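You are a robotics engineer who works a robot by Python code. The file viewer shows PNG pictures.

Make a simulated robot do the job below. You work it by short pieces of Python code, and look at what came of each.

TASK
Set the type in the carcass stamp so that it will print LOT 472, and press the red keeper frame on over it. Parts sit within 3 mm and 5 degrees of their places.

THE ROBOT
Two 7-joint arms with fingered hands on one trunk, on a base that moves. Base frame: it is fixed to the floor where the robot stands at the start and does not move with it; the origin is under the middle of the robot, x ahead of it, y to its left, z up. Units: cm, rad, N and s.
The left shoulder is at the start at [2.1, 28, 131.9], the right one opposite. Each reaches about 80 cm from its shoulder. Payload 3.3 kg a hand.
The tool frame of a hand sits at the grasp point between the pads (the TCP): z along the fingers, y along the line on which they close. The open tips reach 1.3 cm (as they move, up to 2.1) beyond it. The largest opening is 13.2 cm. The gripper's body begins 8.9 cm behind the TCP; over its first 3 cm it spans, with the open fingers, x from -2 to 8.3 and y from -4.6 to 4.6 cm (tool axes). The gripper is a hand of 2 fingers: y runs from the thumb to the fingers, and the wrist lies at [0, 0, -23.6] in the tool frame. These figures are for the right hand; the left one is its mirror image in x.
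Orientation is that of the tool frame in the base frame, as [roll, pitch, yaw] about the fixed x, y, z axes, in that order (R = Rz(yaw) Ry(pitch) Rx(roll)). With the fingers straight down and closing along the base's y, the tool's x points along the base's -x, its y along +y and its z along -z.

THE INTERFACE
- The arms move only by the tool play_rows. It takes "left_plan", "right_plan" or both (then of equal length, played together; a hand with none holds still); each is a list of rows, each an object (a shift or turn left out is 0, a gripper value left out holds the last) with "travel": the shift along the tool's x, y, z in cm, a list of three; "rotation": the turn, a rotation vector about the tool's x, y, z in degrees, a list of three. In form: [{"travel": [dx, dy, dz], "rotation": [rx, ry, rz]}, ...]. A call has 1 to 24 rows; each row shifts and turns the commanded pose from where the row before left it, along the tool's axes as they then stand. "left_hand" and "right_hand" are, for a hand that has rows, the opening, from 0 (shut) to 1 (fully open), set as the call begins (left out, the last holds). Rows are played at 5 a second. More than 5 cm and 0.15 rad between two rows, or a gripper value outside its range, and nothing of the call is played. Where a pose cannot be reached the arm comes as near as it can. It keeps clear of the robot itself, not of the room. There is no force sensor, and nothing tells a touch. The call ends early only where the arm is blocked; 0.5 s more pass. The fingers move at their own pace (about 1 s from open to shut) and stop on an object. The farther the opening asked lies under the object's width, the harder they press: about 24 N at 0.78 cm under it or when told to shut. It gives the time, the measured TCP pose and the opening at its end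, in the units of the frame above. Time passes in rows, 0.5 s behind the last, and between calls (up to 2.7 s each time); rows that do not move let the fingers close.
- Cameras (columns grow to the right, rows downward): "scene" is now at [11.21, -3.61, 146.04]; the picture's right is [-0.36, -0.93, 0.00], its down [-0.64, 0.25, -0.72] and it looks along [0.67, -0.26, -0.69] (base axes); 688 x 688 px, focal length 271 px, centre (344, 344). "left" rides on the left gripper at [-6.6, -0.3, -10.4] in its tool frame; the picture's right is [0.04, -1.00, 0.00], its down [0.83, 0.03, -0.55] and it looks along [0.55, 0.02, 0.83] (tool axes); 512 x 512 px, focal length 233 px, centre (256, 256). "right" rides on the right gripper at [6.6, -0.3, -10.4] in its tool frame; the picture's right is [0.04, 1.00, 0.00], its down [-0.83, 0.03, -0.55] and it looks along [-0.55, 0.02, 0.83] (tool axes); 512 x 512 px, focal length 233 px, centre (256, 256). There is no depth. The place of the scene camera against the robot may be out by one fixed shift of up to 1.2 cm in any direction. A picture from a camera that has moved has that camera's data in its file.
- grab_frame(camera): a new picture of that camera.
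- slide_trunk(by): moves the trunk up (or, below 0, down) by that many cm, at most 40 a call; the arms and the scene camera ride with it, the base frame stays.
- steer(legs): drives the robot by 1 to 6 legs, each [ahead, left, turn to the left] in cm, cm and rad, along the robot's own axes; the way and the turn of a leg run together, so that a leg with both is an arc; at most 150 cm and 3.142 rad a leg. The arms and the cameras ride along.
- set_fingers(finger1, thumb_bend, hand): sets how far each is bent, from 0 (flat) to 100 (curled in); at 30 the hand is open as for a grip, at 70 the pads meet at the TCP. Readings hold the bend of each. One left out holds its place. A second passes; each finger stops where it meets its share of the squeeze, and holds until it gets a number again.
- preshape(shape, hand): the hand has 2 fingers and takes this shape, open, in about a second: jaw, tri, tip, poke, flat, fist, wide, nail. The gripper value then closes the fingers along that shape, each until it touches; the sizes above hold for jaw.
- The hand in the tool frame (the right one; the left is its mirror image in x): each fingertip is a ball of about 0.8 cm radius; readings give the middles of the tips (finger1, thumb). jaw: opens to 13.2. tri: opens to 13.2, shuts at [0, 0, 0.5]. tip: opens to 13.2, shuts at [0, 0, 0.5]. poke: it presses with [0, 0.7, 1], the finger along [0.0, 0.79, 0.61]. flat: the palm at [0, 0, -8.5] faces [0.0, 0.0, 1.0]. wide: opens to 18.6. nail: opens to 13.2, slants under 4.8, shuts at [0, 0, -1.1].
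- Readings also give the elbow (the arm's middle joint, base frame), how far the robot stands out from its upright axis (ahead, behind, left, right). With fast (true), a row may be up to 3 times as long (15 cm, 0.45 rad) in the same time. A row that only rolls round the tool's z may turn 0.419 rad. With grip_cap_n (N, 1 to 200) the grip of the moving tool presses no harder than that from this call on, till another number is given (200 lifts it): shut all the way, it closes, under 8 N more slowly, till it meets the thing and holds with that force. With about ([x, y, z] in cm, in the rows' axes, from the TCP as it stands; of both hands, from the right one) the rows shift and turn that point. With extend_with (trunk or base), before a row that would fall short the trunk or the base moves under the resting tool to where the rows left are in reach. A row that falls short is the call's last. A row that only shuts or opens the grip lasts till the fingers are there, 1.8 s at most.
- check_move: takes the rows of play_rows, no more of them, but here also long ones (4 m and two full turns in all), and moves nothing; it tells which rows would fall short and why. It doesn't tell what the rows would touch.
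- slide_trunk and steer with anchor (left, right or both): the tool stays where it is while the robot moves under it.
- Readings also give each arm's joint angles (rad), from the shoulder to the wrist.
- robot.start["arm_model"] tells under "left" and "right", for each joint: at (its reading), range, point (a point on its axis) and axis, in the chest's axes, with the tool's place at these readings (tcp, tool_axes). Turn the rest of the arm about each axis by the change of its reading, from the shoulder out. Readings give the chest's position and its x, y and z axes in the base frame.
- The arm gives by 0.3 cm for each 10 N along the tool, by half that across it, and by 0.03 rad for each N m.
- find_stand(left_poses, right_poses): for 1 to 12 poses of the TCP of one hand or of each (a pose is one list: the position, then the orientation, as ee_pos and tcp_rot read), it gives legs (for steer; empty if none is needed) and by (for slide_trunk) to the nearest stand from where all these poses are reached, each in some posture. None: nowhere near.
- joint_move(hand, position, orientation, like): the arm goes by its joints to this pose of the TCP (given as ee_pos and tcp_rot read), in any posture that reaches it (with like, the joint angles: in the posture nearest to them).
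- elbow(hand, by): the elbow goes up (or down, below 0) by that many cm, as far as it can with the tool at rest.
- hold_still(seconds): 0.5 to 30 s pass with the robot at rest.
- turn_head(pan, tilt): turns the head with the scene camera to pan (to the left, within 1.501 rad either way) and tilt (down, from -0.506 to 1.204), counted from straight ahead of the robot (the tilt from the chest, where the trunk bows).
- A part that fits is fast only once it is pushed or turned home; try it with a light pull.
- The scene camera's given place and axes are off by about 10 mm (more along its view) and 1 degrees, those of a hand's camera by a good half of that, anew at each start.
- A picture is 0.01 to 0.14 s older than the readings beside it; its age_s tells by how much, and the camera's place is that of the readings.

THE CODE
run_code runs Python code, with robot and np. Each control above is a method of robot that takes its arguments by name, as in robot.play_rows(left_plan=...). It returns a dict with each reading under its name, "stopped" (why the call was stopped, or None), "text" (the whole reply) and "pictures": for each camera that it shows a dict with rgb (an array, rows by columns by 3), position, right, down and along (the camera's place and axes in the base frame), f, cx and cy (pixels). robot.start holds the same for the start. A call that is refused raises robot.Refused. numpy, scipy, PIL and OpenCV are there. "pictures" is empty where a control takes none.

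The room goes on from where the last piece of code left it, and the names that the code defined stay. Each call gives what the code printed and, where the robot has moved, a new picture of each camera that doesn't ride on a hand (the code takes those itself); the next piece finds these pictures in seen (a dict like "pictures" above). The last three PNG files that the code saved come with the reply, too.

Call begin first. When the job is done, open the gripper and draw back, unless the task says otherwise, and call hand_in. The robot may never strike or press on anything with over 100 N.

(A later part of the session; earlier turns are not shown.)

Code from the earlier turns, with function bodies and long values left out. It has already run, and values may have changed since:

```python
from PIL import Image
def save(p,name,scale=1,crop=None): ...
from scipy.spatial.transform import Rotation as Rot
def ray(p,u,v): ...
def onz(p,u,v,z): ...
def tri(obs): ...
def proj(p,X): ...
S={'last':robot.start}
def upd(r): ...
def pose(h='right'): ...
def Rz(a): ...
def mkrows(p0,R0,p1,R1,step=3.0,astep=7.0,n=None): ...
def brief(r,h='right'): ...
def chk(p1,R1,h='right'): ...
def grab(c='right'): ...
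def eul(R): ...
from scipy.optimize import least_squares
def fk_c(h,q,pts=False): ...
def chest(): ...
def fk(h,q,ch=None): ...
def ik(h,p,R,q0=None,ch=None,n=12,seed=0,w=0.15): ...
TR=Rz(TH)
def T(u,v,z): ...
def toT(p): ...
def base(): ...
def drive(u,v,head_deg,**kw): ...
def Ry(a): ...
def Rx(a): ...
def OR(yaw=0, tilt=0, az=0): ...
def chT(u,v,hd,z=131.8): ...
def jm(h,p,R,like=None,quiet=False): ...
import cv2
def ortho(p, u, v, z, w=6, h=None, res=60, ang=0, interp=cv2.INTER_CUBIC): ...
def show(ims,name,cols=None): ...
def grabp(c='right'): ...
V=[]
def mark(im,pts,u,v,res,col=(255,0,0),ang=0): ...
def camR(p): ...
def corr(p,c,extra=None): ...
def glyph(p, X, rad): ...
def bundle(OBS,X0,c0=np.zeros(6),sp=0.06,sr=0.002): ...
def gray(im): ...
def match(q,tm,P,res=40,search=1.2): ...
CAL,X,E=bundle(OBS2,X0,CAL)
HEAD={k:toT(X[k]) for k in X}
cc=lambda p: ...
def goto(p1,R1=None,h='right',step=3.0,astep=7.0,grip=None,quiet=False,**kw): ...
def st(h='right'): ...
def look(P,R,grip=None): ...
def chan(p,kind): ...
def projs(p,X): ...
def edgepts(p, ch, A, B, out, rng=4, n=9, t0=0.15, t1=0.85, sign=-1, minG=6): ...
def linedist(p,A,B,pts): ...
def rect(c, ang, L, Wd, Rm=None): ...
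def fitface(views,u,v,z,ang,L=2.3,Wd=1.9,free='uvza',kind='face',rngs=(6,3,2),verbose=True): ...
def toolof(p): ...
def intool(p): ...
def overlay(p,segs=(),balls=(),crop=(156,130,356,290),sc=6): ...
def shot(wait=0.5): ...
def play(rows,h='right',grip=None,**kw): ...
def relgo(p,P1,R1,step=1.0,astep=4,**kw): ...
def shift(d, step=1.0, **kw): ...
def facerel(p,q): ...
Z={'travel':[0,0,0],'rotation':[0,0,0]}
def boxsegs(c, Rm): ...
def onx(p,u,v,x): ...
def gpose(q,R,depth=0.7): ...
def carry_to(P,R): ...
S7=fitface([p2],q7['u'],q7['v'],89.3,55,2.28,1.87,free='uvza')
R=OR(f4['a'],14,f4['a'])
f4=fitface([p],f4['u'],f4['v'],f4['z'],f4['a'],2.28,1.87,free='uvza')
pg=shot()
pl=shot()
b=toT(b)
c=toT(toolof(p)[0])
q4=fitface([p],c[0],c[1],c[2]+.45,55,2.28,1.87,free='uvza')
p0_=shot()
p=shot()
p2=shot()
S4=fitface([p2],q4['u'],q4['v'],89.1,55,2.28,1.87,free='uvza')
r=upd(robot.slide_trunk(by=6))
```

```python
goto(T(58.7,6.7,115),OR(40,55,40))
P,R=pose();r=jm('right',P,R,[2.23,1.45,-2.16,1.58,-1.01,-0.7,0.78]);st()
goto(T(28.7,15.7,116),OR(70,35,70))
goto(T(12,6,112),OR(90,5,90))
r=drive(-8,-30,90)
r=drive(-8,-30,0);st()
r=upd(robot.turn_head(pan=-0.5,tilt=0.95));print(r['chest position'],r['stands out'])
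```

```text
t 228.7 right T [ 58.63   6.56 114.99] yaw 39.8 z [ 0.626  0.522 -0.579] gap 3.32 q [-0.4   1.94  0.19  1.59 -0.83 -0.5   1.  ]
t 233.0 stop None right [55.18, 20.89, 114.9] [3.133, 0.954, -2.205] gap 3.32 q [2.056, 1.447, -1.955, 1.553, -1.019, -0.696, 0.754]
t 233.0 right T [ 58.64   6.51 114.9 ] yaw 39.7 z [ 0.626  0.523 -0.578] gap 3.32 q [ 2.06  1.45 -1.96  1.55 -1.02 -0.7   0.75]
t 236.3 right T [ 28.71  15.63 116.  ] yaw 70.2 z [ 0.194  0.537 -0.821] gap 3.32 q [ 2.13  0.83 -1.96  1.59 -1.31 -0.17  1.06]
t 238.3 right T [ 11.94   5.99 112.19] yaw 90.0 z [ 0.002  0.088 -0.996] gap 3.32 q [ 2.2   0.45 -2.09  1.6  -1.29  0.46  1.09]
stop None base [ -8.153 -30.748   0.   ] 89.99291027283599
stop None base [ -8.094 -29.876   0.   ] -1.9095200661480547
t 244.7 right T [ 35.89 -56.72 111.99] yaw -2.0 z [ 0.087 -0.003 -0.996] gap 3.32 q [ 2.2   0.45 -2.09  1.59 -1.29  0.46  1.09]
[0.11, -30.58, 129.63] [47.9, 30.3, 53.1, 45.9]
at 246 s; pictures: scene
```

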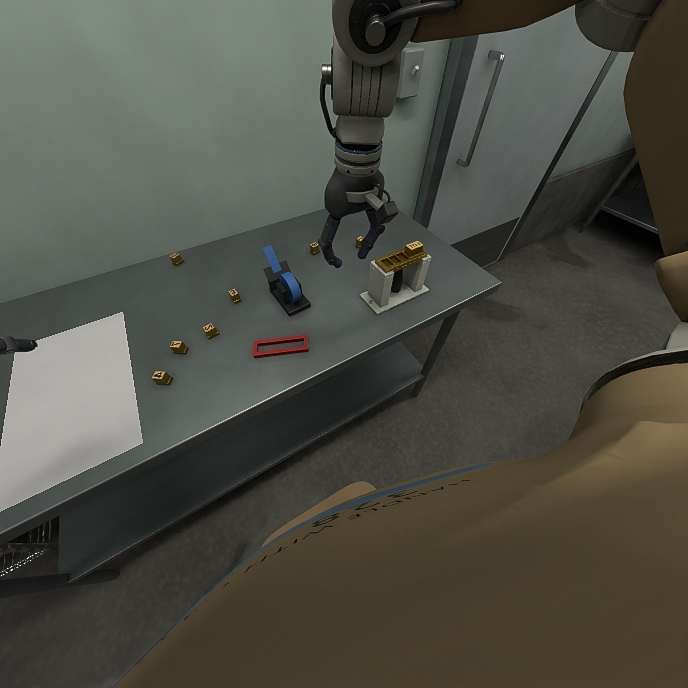

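```python
r=drive(-2,0,0)
r=drive(6,0,0);st()
R=OR(S4['a']-90,0)
chk(T(S4['u'],S4['v'],88.7),R)
goto(T(S4['u'],S4['v'],100),R,grip=0.28)
goto(T(S4['u'],S4['v'],93),R);p=shot()
q=fitface([p],S4['u'],S4['v'],89.0,S4['a'],2.28,1.87,free='uvza',rngs=(12,6,3,2));facerel(p,q)
show([overlay(p,[(a,b) for a,b,_ in rect(T(q['u'],q['v'],q['z']),q['a'],2.28,1.87)],crop=(126,130,386,300),sc=4)],'a.png')
```

```text
stop None base [-2.237  0.616  0.   ] 0.26771955534907477
stop None base [ 5.951 -0.103  0.   ] 0.03853643729674516
t 249.8 right T [ 50.79 -25.51 112.21] yaw 0.1 z [ 0.09  -0.    -0.996] gap 3.32 q [ 2.2   0.46 -2.09  1.6  -1.29  0.46  1.09]
every row is in reach
right fingertips at the last pose, as now bent (base frame): [[51.7, 0.3, 88.0], [49.8, -4.3, 88.1]]
t 252.1 right T [ 48.57 -14.36 100.04] yaw -36.0 z [ 0.     0.002 -1.   ] gap 3.71 q [ 1.83  0.19 -1.95  1.48 -1.25  0.27  1.92]
t 253.2 right T [ 48.51 -14.58  92.85] yaw -36.0 z [-0.001  0.002 -1.   ] gap 3.71 q [ 1.68  0.17 -2.04  1.42 -1.14  0.16  1.9 ]
{'u': 48.26, 'v': -14.65, 'z': 89.22, 'a': 55.74, 'L': 2.28, 'W': 1.87} rms 0.22 n 34
face in tool [ 0.22 -0.07  3.69] up dir in tool [0.032 0.999 0.001] tool [ 48.48 -14.72  92.91]
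at 254 s; pictures: scene, a.png
```

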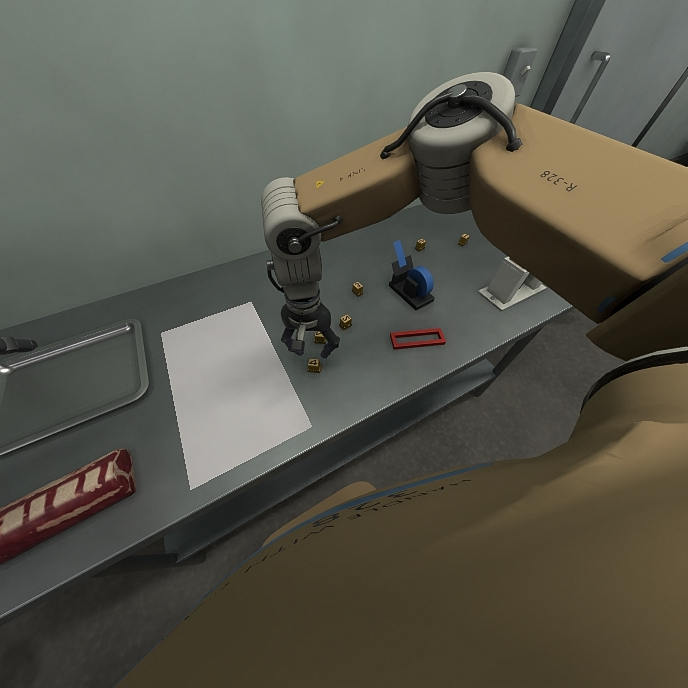

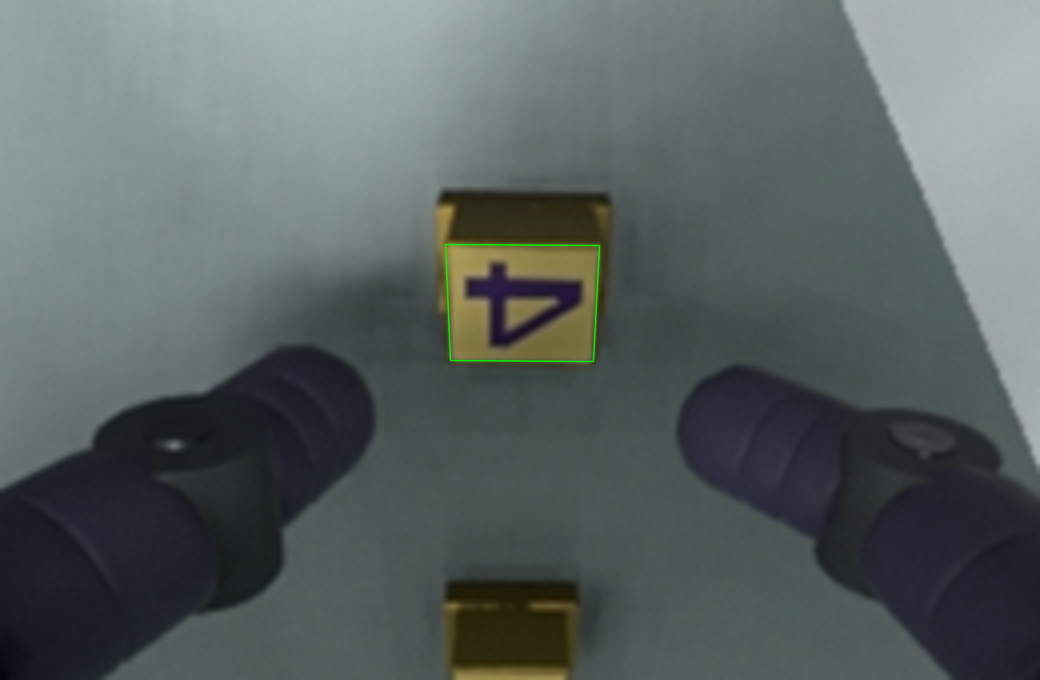

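```python
FL,FW=2.28,1.87
def servo_pick(p,q,depth=0.75):
    for dz in (1.5,0,0,0):
        R=OR(q['a']-90,0)
        relgo(p,gpose(q,R,depth)+[0,0,dz],R,step=0.8);p=shot()
        q=fitface([p],q['u'],q['v'],q['z'],q['a'],FL,FW,free='uvza',verbose=False);c=facerel(p,q)
        if dz==0 and abs(c[0])<0.12 and abs(c[1])<0.12 and abs(c[2]+depth-0.47)<0.13: break
    assert abs(c[0])<0.25 and abs(c[1])<0.25
    r=play([Z],grip=0,grip_cap_n=6);r=play([Z,Z],grip=0,grip_cap_n=12);print(r['right_finger_gap'],r['right_fingertips'])
    pg=shot()
    shift((0,0,1.5),step=0.5);shift((0,0,3.5),step=1.2);pl=shot();print(S['last']['right_finger_gap'])
    show([overlay(x,crop=(176,160,336,290),sc=3) for x in (p,pg,pl)],'a.png')
    return p,pg,pl
p,pg,pl=servo_pick(p,q)
```

```text
face in tool [-0.04 -0.02  1.21] up dir in tool [-0.018  1.    -0.005] tool [ 48.3  -14.71  90.31]
face in tool [-0.09  0.03 -0.13] up dir in tool [-0.009  1.     0.004] tool [ 48.36 -14.67  88.88]
face in tool [-0.02  0.   -0.31] up dir in tool [-0.012  1.    -0.006] tool [ 48.46 -14.59  88.62]
1.94 [[-0.01, 1.93, 0.53], [0.04, -1.65, 0.42]]
1.93
at 263 s; pictures: scene, a.png
```

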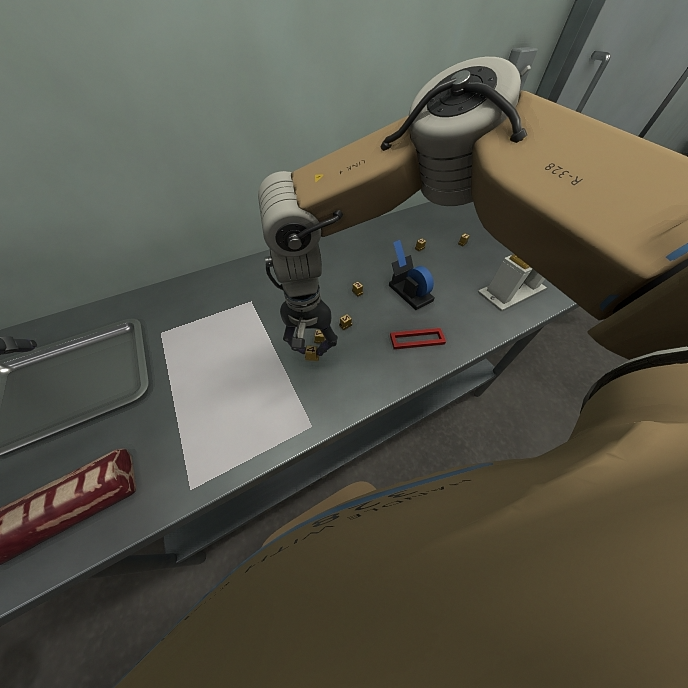

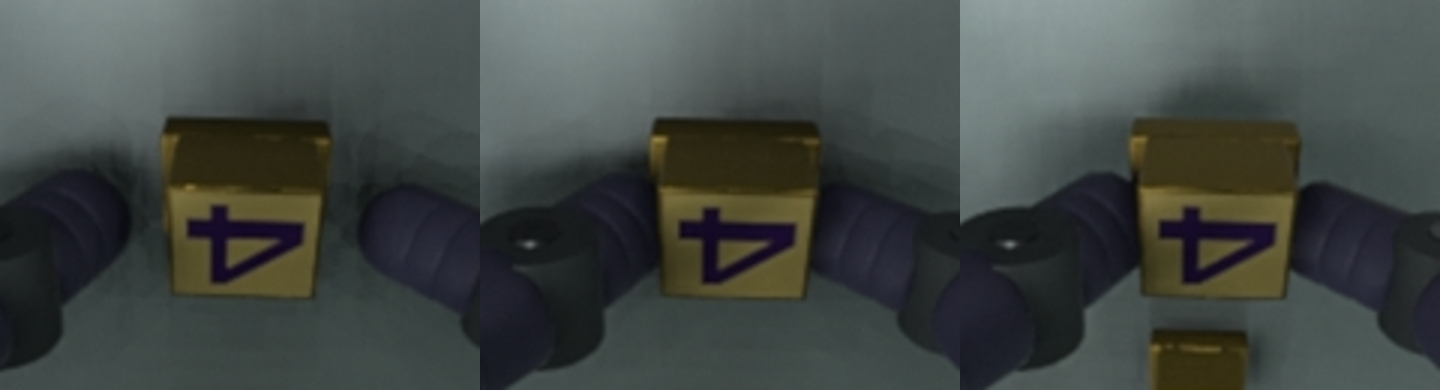

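```python
goto(T(46,-27,108),OR(-60,0))
r=drive(6,-47,0);st()
goto(T(44.5,-76,107),OR(-90,0));p=shot();save(p,'a.png',2)
Cs={i:corr(V[i],CAL,E[i]) for i in E}
HC=np.mean([HEAD[k] for k in('BL','BR','TL','TR')],0);HA=-0.23;print(HC)
acc=np.mean([ortho(Cs[i],*HC,w=15,h=6,res=100,ang=HA).astype(float) for i in (0,1,2,3,4,9,10,11,12,15,17)],0).astype(np.uint8)
Image.fromarray(acc).save('b.png')
import matplotlib;matplotlib.use('Agg');import matplotlib.pyplot as plt
fig,ax=plt.subplots(2,1,figsize=(15,9))
for i in (1,2,4,11,9):
    o=ortho(Cs[i],*HC,w=15,h=6,res=100,ang=HA).astype(float)[...,0]
    ax[0].plot((750-np.arange(1500))/100,o[230:370].mean(0),label=str(i));ax[1].plot((300-np.arange(600))/100,o[:,440:590].mean(1))
ax[0].set_xticks(np.arange(-7,7.5,.5));ax[1].set_xticks(np.arange(-3,3.1,.25));ax[0].grid();ax[1].grid();ax[0].legend();plt.tight_layout();plt.savefig('c.png')
```

```text
t 265.2 right T [ 45.98 -27.26 107.85] yaw -59.9 z [ 0.001  0.007 -1.   ] gap 1.93 q [ 2.14  0.58 -2.09  1.81 -1.27  0.4   2.22]
stop None base [  6.058 -46.776   0.   ] 0.03853643729674516
t 268.1 right T [ 46.06 -73.61 107.85] yaw -60.2 z [ 0.001  0.007 -1.   ] gap 1.9 q [ 2.14  0.58 -2.08  1.81 -1.27  0.4   2.22]
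t 269.6 right T [ 44.62 -75.96 106.92] yaw -90.1 z [-0.003  0.001 -1.   ] gap 1.9 q [ 2.16  0.67 -2.12  1.89 -1.27  0.37  2.73]
[ 44.457 -78.016  98.976]
Traceback (most recent call last):
  File "code57", line 8, in <module>
    import matplotlib;matplotlib.use('Agg');import matplotlib.pyplot as plt
    ^^^^^^^^^^^^^^^^^
ModuleNotFoundError: No module named 'matplotlib'
at 270 s; pictures: scene, a.png, b.png
```

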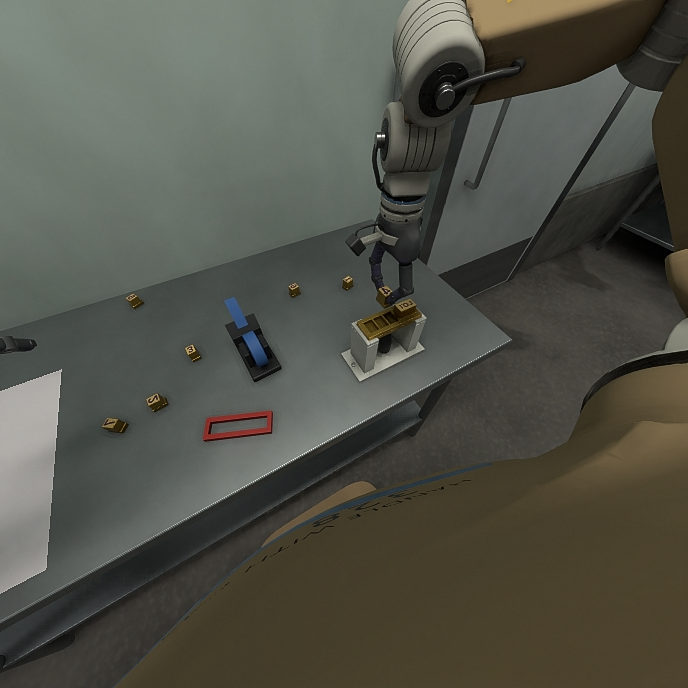

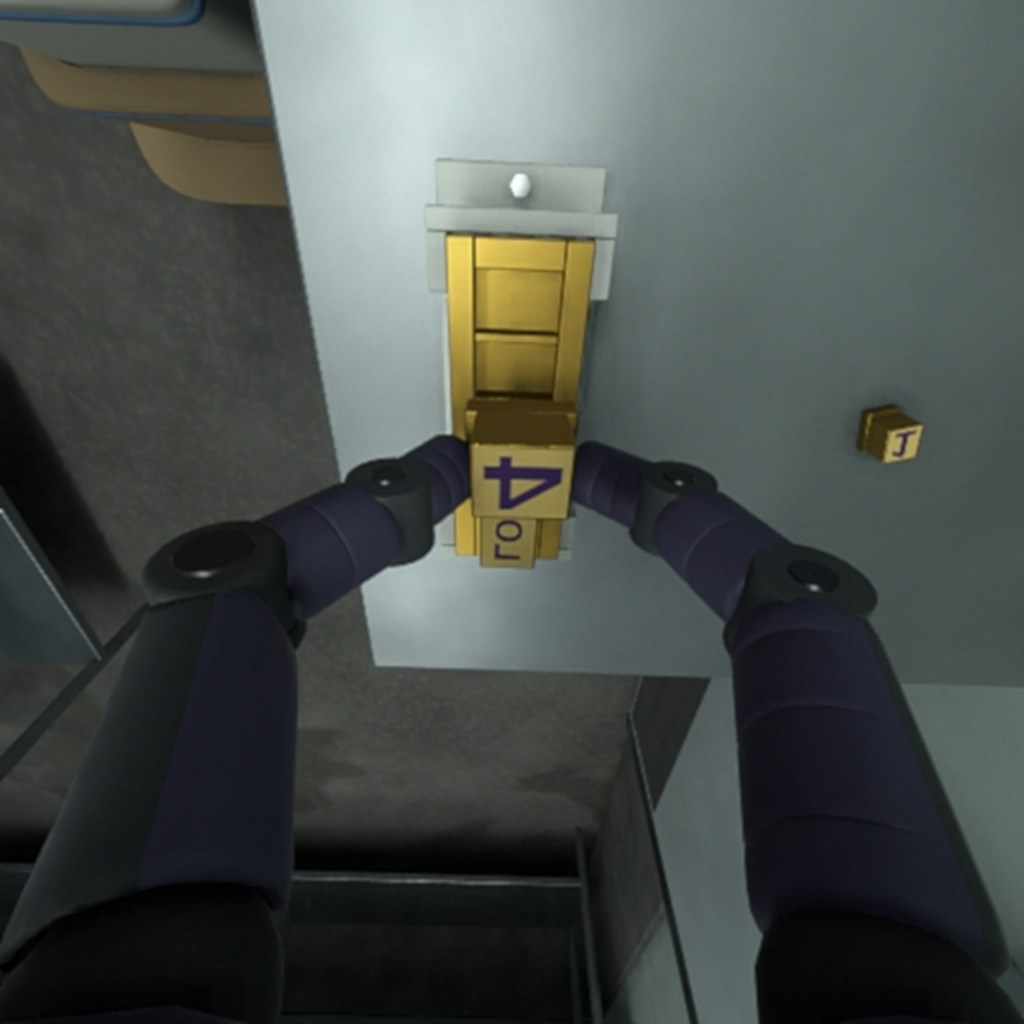

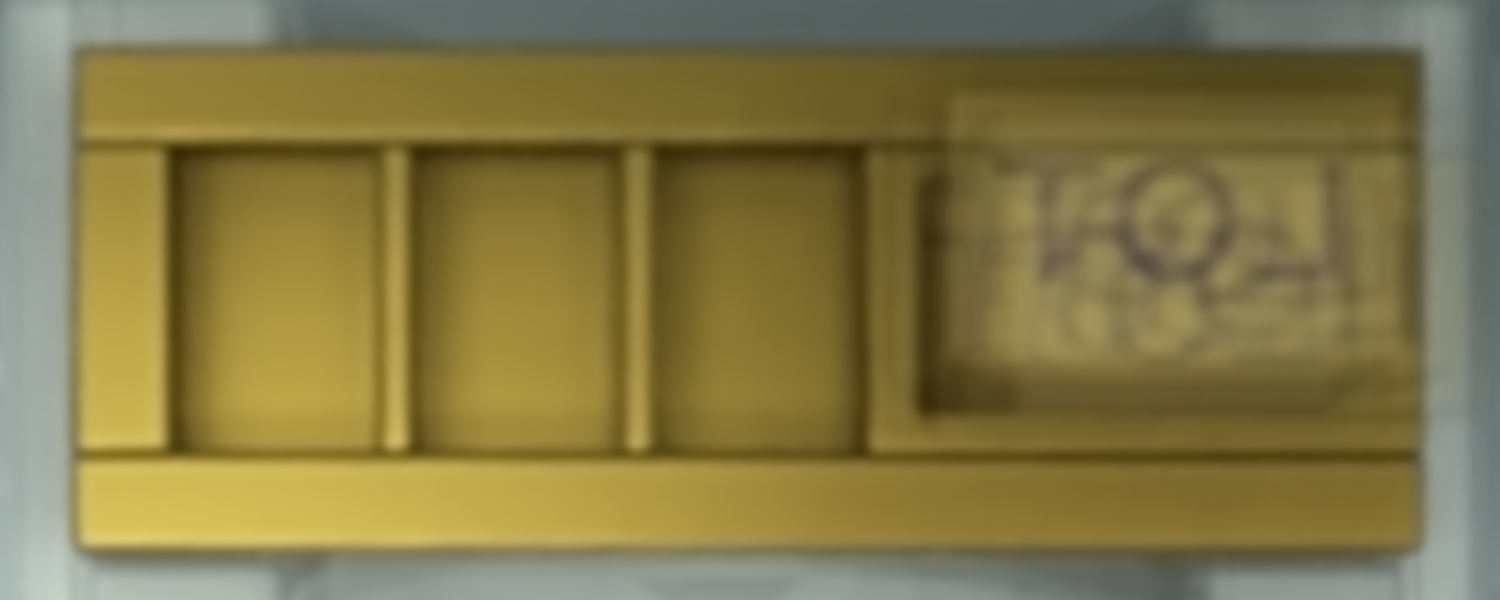

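```python
PB=[-0.10,2.32,4.74]
def HP(q,a,b,dz=0): return T(q['u'],q['v'],q['z']+dz)+TR@Rz(q['a'])@np.array([a,b,0])
def headedges(q,bmin=1.0,divs=(3.66,1.24)):
    Rm=TR@Rz(q['a']);e1,e2=Rm[:,0],Rm[:,1];w=q['W']/2
    E_=[(HP(q,w,6.9),HP(q,w,bmin),e1,'yel'),(HP(q,-w,6.9),HP(q,-w,bmin),-e1,'yel'),(HP(q,2.6,q['e']),HP(q,-2.6,q['e']),e2,'yel')]
    E_+=[(HP(q,1.5,b+q['d']),HP(q,-1.5,b+q['d']),e2,'R') for b in divs]
    return E_
HQ=dict(u=HC[0],v=HC[1],z=HC[2],a=HA,W=5.0,e=6.715,d=0.0)
def fithead(views,q0,free='uvza',bmin=1.0,divs=(3.66,1.24),rngs=(7,3,2),verbose=True):
    par=dict(q0);chs=[{k:chan(p,k) for k in('yel','R')} for p in views]
    for rg in rngs:
        es=headedges(par,bmin,divs)
        E_=[[edgepts(p,ch[e[3]],*e[:3],rng=rg,n=14 if k<2 else 8,t0=.1,t1=.9) for k,e in enumerate(es)] for p,ch in zip(views,chs)]
        def f(x):
            q=dict(par);q.update(zip(free,x));es=headedges(q,bmin,divs)
            return np.concatenate([linedist(p,e[0],e[1],E_[i][k]) for i,p in enumerate(views) for k,e in enumerate(es)])
        o=least_squares(f,[par[k] for k in free],loss='soft_l1',f_scale=.5);par.update(zip(free,o.x))
    if verbose: print({k:round(float(x),3) for k,x in par.items()},'rms %.2f'%np.sqrt(np.mean(o.fun**2)),'n',[len(x) for x in E_[0]])
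    return par
for i in (4,8,15,5,6): fithead([Cs[i]],HQ,free='uaWed')
q=fithead([p],HQ)
```

```text
{'u': 44.465, 'v': -78.016, 'z': 98.976, 'a': -0.232, 'W': 4.977, 'e': 6.736, 'd': 0.009} rms 0.15 n [14, 14, 8, 8, 8]
{'u': 44.479, 'v': -78.016, 'z': 98.976, 'a': -0.143, 'W': 4.964, 'e': 6.7, 'd': -0.027} rms 0.17 n [14, 14, 8, 8, 8]
{'u': 44.472, 'v': -78.016, 'z': 98.976, 'a': -0.038, 'W': 4.952, 'e': 6.7, 'd': -0.031} rms 0.16 n [14, 14, 8, 8, 8]
{'u': 44.495, 'v': -78.016, 'z': 98.976, 'a': 0.038, 'W': 4.949, 'e': 6.742, 'd': 0.033} rms 0.13 n [14, 14, 8, 8, 8]
{'u': 44.459, 'v': -78.016, 'z': 98.976, 'a': -0.273, 'W': 4.958, 'e': 6.744, 'd': 0.02} rms 0.09 n [14, 14, 8, 8, 8]
{'u': 44.542, 'v': -77.91, 'z': 99.03, 'a': -0.005, 'W': 5.0, 'e': 6.715, 'd': 0.0} rms 0.20 n [14, 14, 8, 8, 8]
at 270 s; pictures: none, as the robot has not moved
```

```python
HQ.update(W=4.96,e=6.72,a=-0.13)
TH_=2.8
def heldR(h): return Rot.from_rotvec(np.radians([h['rx'],h['ry'],h['rz']])).as_matrix()@np.array([[0,1,0],[1,0,0],[0,0,-1.]])  # columns: up dir, across (toward the camera), vertical
def heldedges(h):
    Rm=heldR(h);c=np.array([h['x'],h['y'],h['z']]);e1,e2,e3=Rm.T
    E_=[e+('face',-1) for e in rect(c,0,h['L'],h['W'],Rm)]
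    b=c+e2*h['W']/2-e3*h['H']
    E_.append((b+e1*1.4,b-e1*1.4,-e3,'yel',-1))
    return E_
H0=dict(x=0,y=0,z=-0.3,rx=0,ry=0,rz=0,L=FL,W=FW,H=TH_)
def fitheld(p,h0=H0,free=('x','y','z','rz','ry'),rngs=(5,3,2),use=(0,1,2,3,4),verbose=True):
    pt=intool(p);par=dict(h0);ch={k:chan(p,k) for k in('face','yel')}
    for rg in rngs:
        es=heldedges(par);E_={k:edgepts(pt,ch[es[k][3]],*es[k][:3],rng=rg,n=11,sign=es[k][4],minG=4) for k in use}
        def f(x):
            h=dict(par);h.update(zip(free,x));es=heldedges(h)
            return np.concatenate([linedist(pt,es[k][0],es[k][1],E_[k]) for k in use])
        o=least_squares(f,[par[k] for k in free],loss='soft_l1',f_scale=.5);par.update(zip(free,o.x))
    if verbose: print({k:round(float(x),2) for k,x in par.items()},'rms %.2f'%np.sqrt(np.mean(o.fun**2)),[len(x) for x in E_.values()])
    return par
h=fitheld(pg,free=('x','y','z','rz','H'))
hl=fitheld(pl,h)
hp=fitheld(p,hl,free=('x','y','z','rz'),use=(0,1,2,3))
def heldsegs(h,P0=np.zeros(3),R0=np.eye(3)):
    Rm=R0@heldR(h);c=P0+R0@np.array([h['x'],h['y'],h['z']])
    s=[(a,b,(0,255,0)) for a,b,_ in rect(c,0,h['L'],h['W'],Rm)]
    s+=[(a,b,(0,255,255)) for a,b,_ in rect(c-h['H']*Rm[:,2],0,2.92,h['W'],Rm)]
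    return s
def pocketsegs(q,k,dz=0):
    return [(a,b,(255,0,0)) for a,b,_ in rect(HP(q,0,PB[k],dz),q['a'],3.11,2.15)]
show([overlay(intool(x),heldsegs(hl),crop=(206,180,306,270),sc=7) for x in (pl,p)],'a.png')
```

```text
{'x': 0.03, 'y': 0.17, 'z': -0.43, 'rx': 0.0, 'ry': 0.0, 'rz': -0.99, 'L': 2.28, 'W': 1.87, 'H': 3.08} rms 0.39 [11, 11, 11, 11, 11]
{'x': 0.03, 'y': 0.17, 'z': -0.42, 'rx': 0.0, 'ry': 0.47, 'rz': -0.05, 'L': 2.28, 'W': 1.87, 'H': 3.08} rms 0.51 [11, 11, 11, 11, 11]
{'x': 0.22, 'y': 0.14, 'z': -0.66, 'rx': 0.0, 'ry': 0.47, 'rz': -0.21, 'L': 2.28, 'W': 1.87, 'H': 3.08} rms 0.45 [11, 10, 10, 11]
at 270 s; pictures: a.png
```

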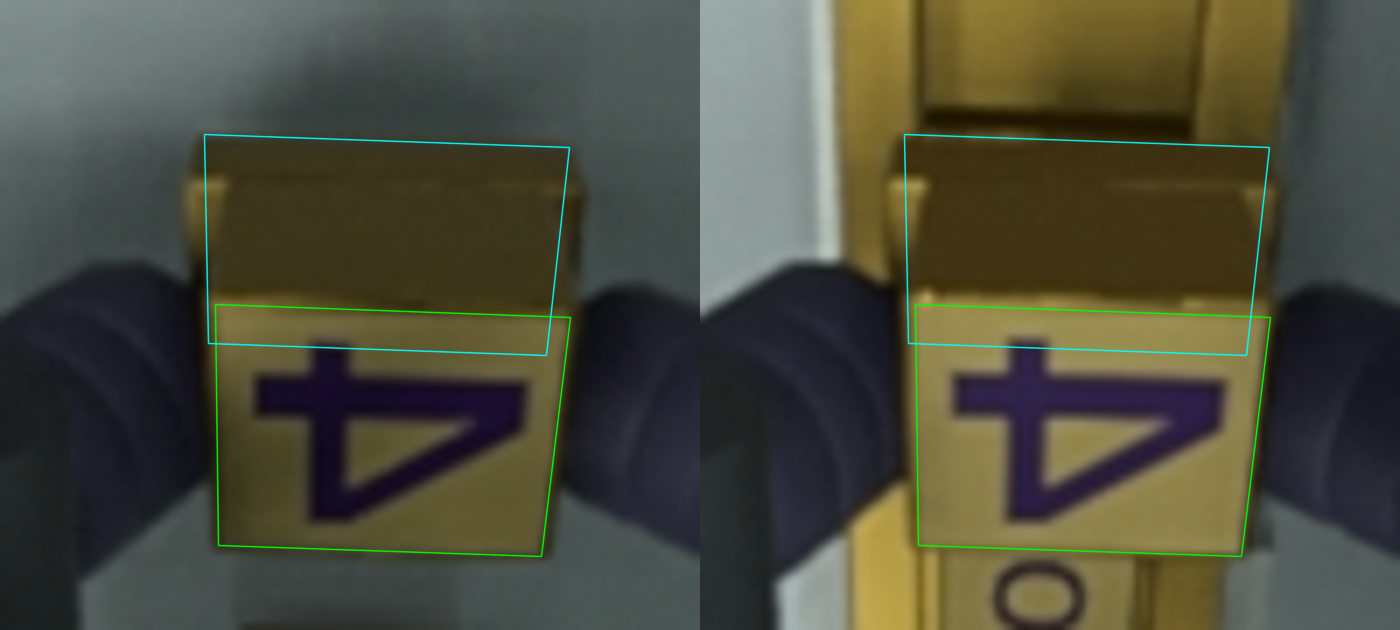

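```python
def heldedges(h):
    Rm=heldR(h);c=np.array([h['x'],h['y'],h['z']]);e1,e2,e3=Rm.T
    r_=rect(c,0,h['L'],h['W'],Rm)
    E_=[r_[0]+('yel',-1),r_[1]+('yel',-1),r_[2]+('yel',-1),r_[3]+('face',-1)]
    b=c+e2*h['W']/2-e3*h['H']
    E_.append((b+e1*1.4,b-e1*1.4,-e3,'yel',-1))
    return E_
H0=dict(x=0,y=0.1,z=-0.37,rx=0,ry=0,rz=0,L=2.3,W=1.87,H=3.0)
for x in (pg,pl):
    h=fitheld(x,H0,free=('x','y','z','rz'),use=(0,1,2,4))
    h=fitheld(x,H0,free=('x','y','L','rz','ry'),use=(0,1,2,4))
HELD=h
def insert_pose(q,k,h,clear):
    # tool pose that puts the held type's foot 'clear' cm over the rim of pocket k
    Rt=TR@Rz(q['a'])@heldR(dict(h,rx=0,ry=0)).T
    foot=np.array([h['x'],h['y'],h['z']])-h['H']*heldR(h)[:,2]
    return HP(q,0,PB[k],clear)-Rt@foot,Rt
def footrel(p,q,k,h):
    P0,R0=toolof(p);Rm=R0@heldR(h);f=P0+R0@np.array([h['x'],h['y'],h['z']])-h['H']*Rm[:,2]
    M=TR@Rz(q['a']);d=M.T@(f-HP(q,0,PB[k]));e=M.T@Rm
    print('foot vs pocket (a,b,z)',np.round(d,2),'yaw %.1f'%np.degrees(np.arctan2(e[1,0],e[0,0])),'lean',np.round(np.degrees(e[:2,2]),1));return d
q=fithead([p],dict(HQ,v=-77.9));footrel(p,q,0,HELD)
P1,R1=insert_pose(q,0,HELD,2.8);relgo(p,P1,R1);p=shot()
q=fithead([p],q);footrel(p,q,0,HELD)
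P1,R1=insert_pose(q,0,HELD,0.6);relgo(p,P1,R1,step=0.6);p=shot()
q=fithead([p],q,bmin=1.2,divs=(3.66,));footrel(p,q,0,HELD)
def view(p,q,k,h,sc=7): return overlay(p,heldsegs(h,*toolof(p))+sum([pocketsegs(q,j) for j in range(k,3)],[]),crop=(186,60+35*k,326,275),sc=sc)
show([view(p,q,0,HELD,5),overlay(p,crop=(186,60,326,275),sc=5)],'a.png')
```

```text
{'x': 0.14, 'y': 0.16, 'z': -0.62, 'rx': 0.0, 'ry': 0.0, 'rz': -0.99, 'L': 2.3, 'W': 1.87, 'H': 3.0} rms 0.23 [11, 11, 11, 11]
{'x': -0.05, 'y': 0.17, 'z': -0.37, 'rx': 0.0, 'ry': 1.85, 'rz': -1.0, 'L': 2.38, 'W': 1.87, 'H': 3.0} rms 0.14 [11, 11, 11, 11]
{'x': 0.17, 'y': 0.16, 'z': -0.65, 'rx': 0.0, 'ry': 0.0, 'rz': -0.63, 'L': 2.3, 'W': 1.87, 'H': 3.0} rms 0.20 [11, 11, 11, 11]
{'x': -0.05, 'y': 0.17, 'z': -0.37, 'rx': 0.0, 'ry': 2.36, 'rz': -0.69, 'L': 2.38, 'W': 1.87, 'H': 3.0} rms 0.16 [11, 11, 11, 11]
{'u': 44.539, 'v': -77.901, 'z': 99.107, 'a': -0.018, 'W': 4.96, 'e': 6.72, 'd': 0.0} rms 0.18 n [14, 14, 8, 8, 8]
foot vs pocket (a,b,z) [0.17 2.26 5.35] yaw 0.7 lean [ 0.1 -2.5]
{'u': 44.45, 'v': -78.009, 'z': 99.057, 'a': -0.101, 'W': 4.96, 'e': 6.72, 'd': 0.0} rms 0.20 n [14, 14, 8, 8, 8]
foot vs pocket (a,b,z) [0.09 0.1  2.75] yaw 0.2 lean [-0.1 -2.3]
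{'u': 44.477, 'v': -77.953, 'z': 99.08, 'a': -0.231, 'W': 4.96, 'e': 6.72, 'd': 0.0} rms 0.10 n [14, 14, 8, 8]
foot vs pocket (a,b,z) [ 0.04 -0.11  0.58] yaw -0.2 lean [-0.1 -2.3]
at 273 s; pictures: scene, a.png
```

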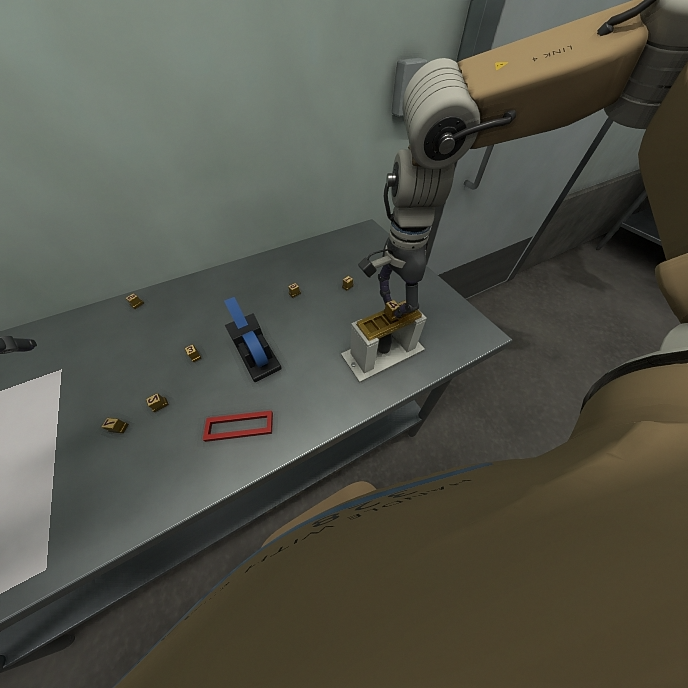

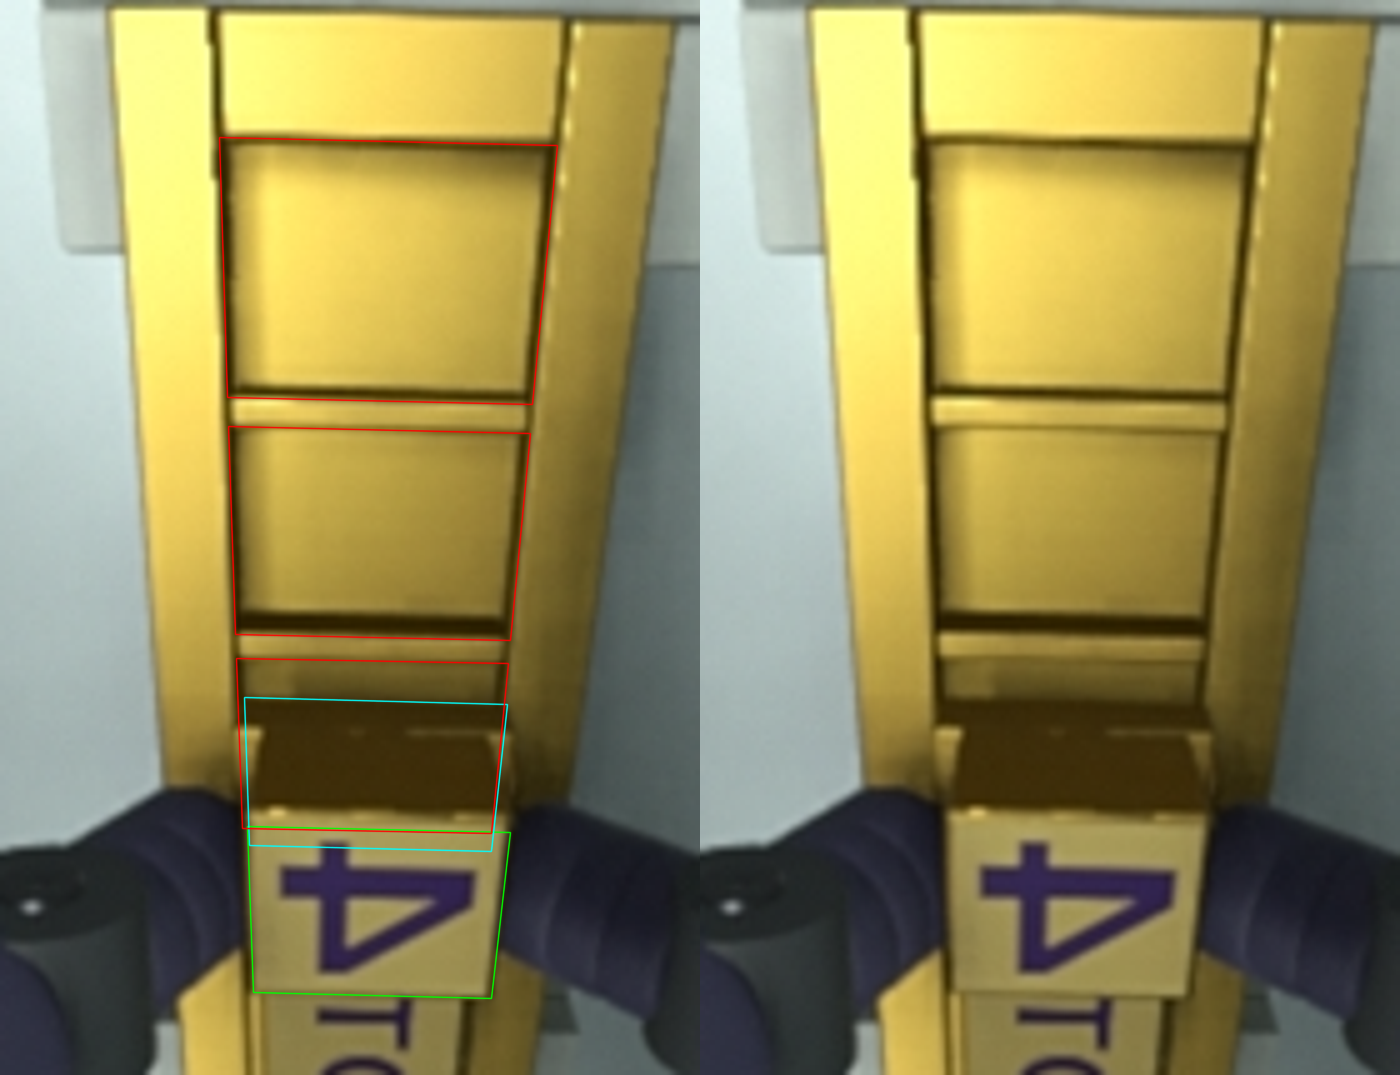

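```python
def nudge(d,q,step=0.4):
    p0,R0=pose();return play(mkrows(p0,R0,p0+TR@Rz(q['a'])@np.array(d,float),R0,step))
def meas(q,k,h,**kw):
    p=shot();kw=kw or dict(bmin=PB[k]+1.3,divs=(3.66,) if k==0 else ())
    q=fithead([p],q,verbose=False,**kw);d=footrel(p,q,k,h);return p,q,d
d=footrel(p,q,0,HELD)
nudge((-d[0],0.02-d[1],0.2-d[2]),q);p,q,d=meas(q,0,HELD)
for it in range(3):
    if abs(d[0])<0.04 and abs(d[1]-0.02)<0.04: break
    nudge((-d[0],0.02-d[1],0.2-d[2]),q);p,q,d=meas(q,0,HELD)
show([overlay(p,heldsegs(HELD,*toolof(p))+pocketsegs(q,0),crop=(211,180,301,265),sc=8),overlay(p,crop=(211,180,301,265),sc=8)],'a.png')
```

```text
foot vs pocket (a,b,z) [ 0.04 -0.11  0.58] yaw -0.2 lean [-0.1 -2.3]
foot vs pocket (a,b,z) [0.02 0.02 0.18] yaw -0.2 lean [-0.1 -2.3]
at 275 s; pictures: scene, a.png
```

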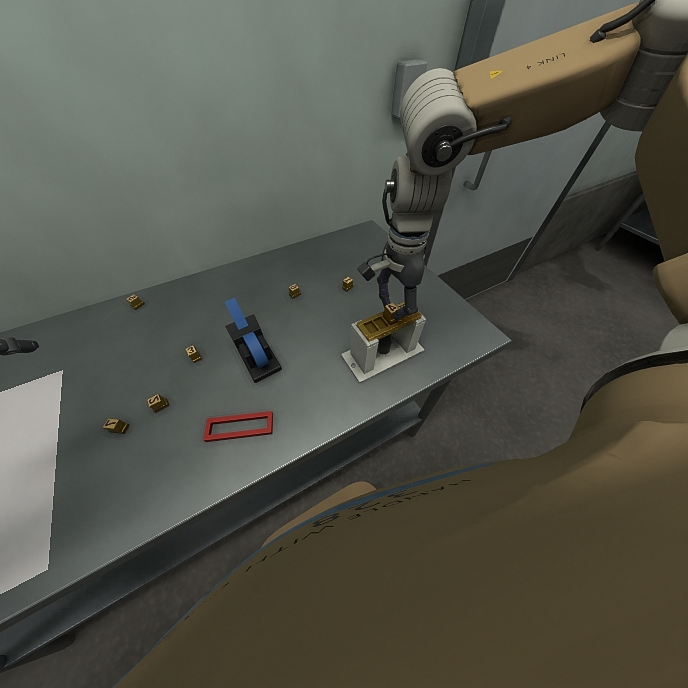

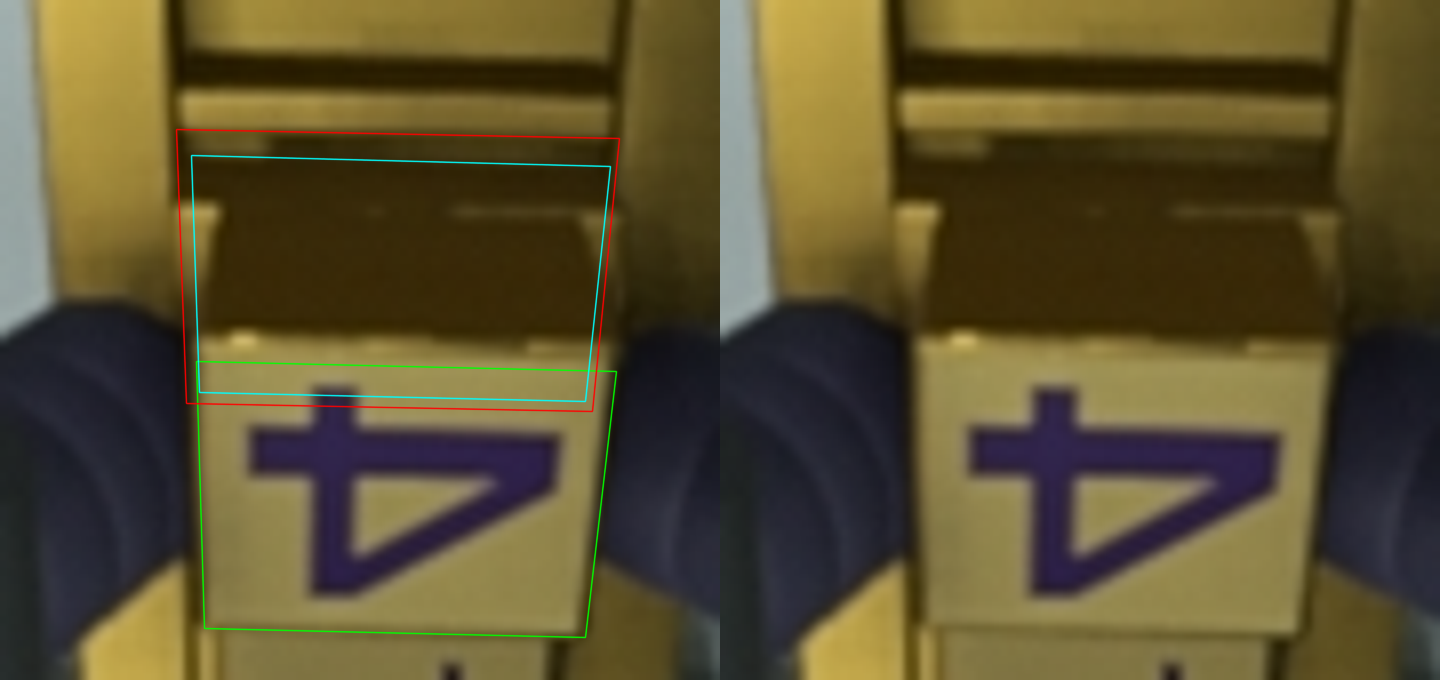

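```python
def slip(pa_,pb_,box=(238,224,280,255)):
    x0,y0,x1,y1=box;up=lambda a:cv2.resize(a,None,fx=6,fy=6,interpolation=cv2.INTER_CUBIC)
    a=up(gray(np.asarray(pa_['rgb']))[y0:y1,x0:x1]);b=up(gray(np.asarray(pb_['rgb']))[y0-10:y1+10,x0-10:x1+10])
    s=cv2.matchTemplate(b,a,cv2.TM_CCOEFF_NORMED);_,mx,_,(x,y)=cv2.minMaxLoc(s);return np.array([x/6-10,y/6-10]),mx
pref=p;ims=[]
for i in range(3):
    nudge((0,0,-0.25),q);p,q,d=meas(q,0,HELD);s,mx=slip(pref,p);print('   slip px',s,round(mx,2),'gap',S['last']['right_finger_gap'])
    ims.append(overlay(p,crop=(211,180,301,265),sc=5))
    if np.abs(s).max()>0.7: break
show(ims,'a.png')
```

```text
foot vs pocket (a,b,z) [-0.03  0.04 -0.09] yaw -0.2 lean [-0.  -2.2]
   slip px [-2.167 -0.167] 0.99 gap 1.84
at 276 s; pictures: scene, a.png
```

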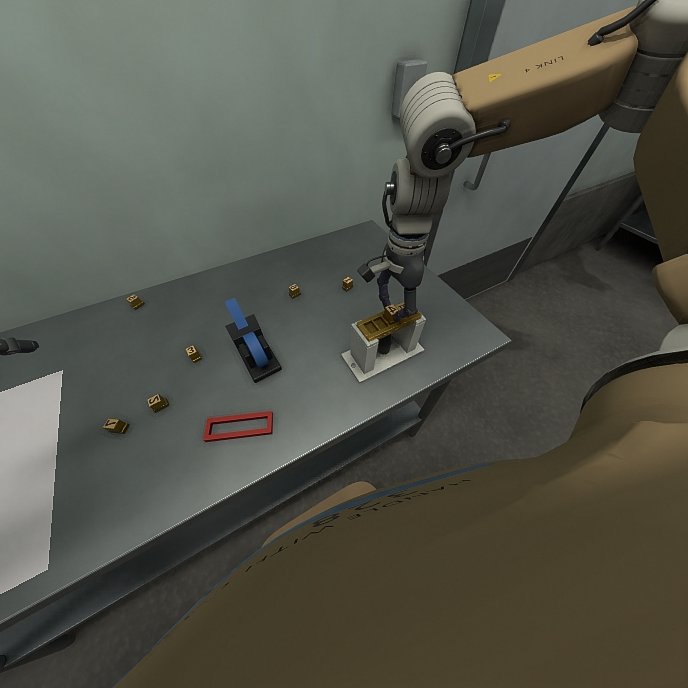

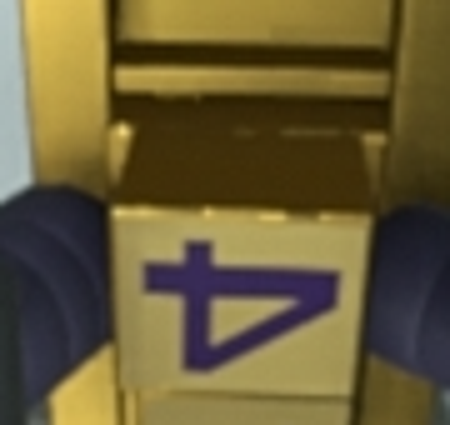

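```python
print(S['last']['right_fingertips'],S['last']['right_bend'])
print(slip(pref,p,(225,208,290,220)),slip(pref,p,(205,218,230,250)),slip(pref,p,(290,220,315,250)))
show([overlay(pref,crop=(211,180,301,265),sc=8),overlay(p,crop=(211,180,301,265),sc=8)],'a.png')
```

```text
[[-0.03, 1.75, 0.45], [0.01, -1.76, 0.47]] [64.0, 65.0]
(array([-0.833, -0.167]), 0.9779381155967712) (array([-1.333, -0.5  ]), 0.9973137378692627) (array([-0.5  ,  0.167]), 0.9738999009132385)
at 276 s; pictures: a.png
```

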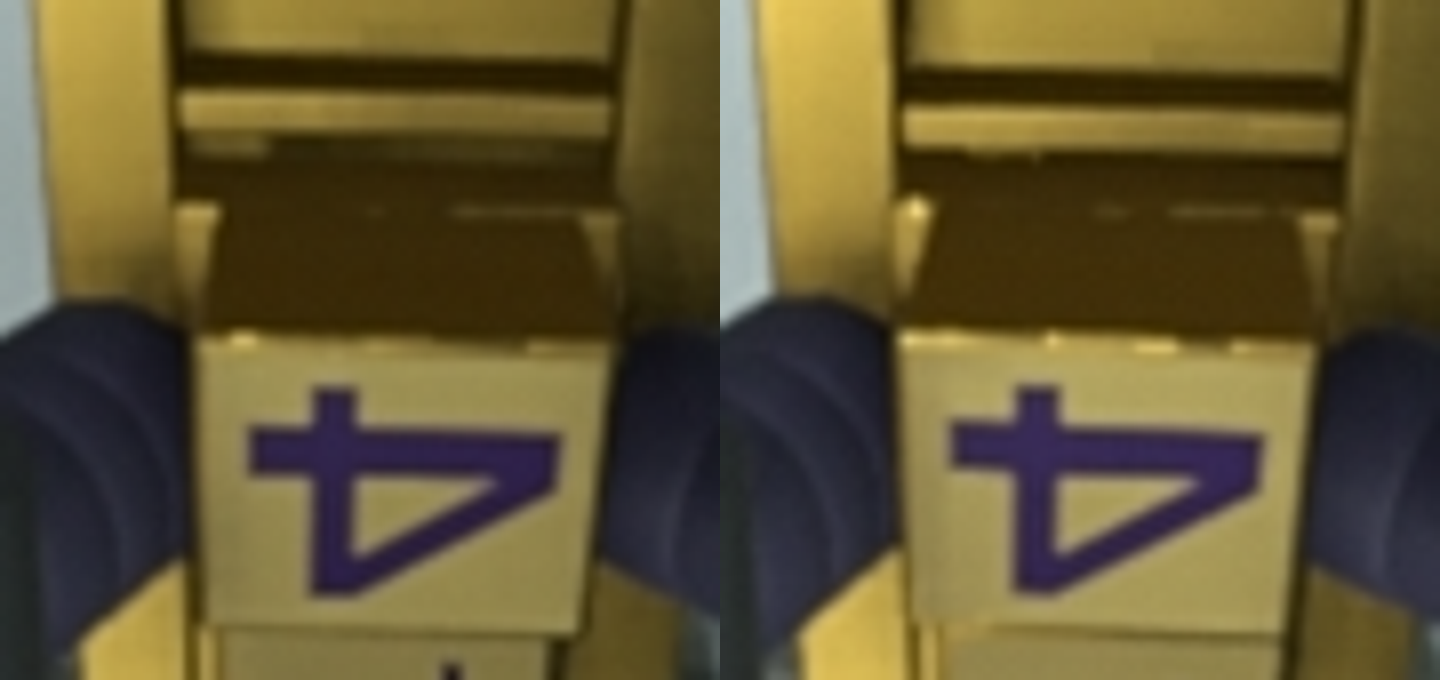

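```python
nudge((0,0,0.3),q);p,q,d=meas(q,0,HELD);print(slip(pref,p),slip(pref,p,(225,208,290,220)))
def prof(p,y0,y1,x0=220,x1=300,kind='yel'):
    c=chan(p,kind)[y0:y1,x0:x1].mean(0);return c
pt=intool(pl)
for row in (201,203,205,207,209):
    c=chan(pl,'yel')[row];l=chan(pl,'lum')[row];g=np.gradient(c)
    def pk(g,a,b):
        j=a+np.argmax(g[a:b]);w=np.clip(g[j-2:j+3],0,None);return (w@np.arange(j-2,j+3))/w.sum()+.5
    print(row,pk(g,228,240).round(2),pk(-g,283,295).round(2))
for zz,(a,b,rr) in ((2.5,(234.3,287.6,201)),(1.55,(232.5,289.6,207))):
    print(onz(pt,a,rr-.5,zz),onz(pt,b,rr+.5,zz))
show([overlay(pl,crop=(221,190,301,230),sc=16),overlay(p,crop=(221,190,301,230),sc=16)],'a.png',1)
```

```text
foot vs pocket (a,b,z) [-0.03 -0.02  0.25] yaw -0.2 lean [-0.1 -2.3]
(array([-2.167, -0.167]), 0.989409863948822) (array([-0.833, -0.167]), 0.9811500906944275)
201 233.77 287.5
203 233.47 288.33
205 232.68 288.79
207 232.47 289.38
209 232.38 289.39
[ 0.964 -1.324  2.5  ] [1.019 1.629 2.5  ]
[ 0.984 -1.337  1.55 ] [1.042 1.63  1.55 ]
at 277 s; pictures: scene, a.png
```

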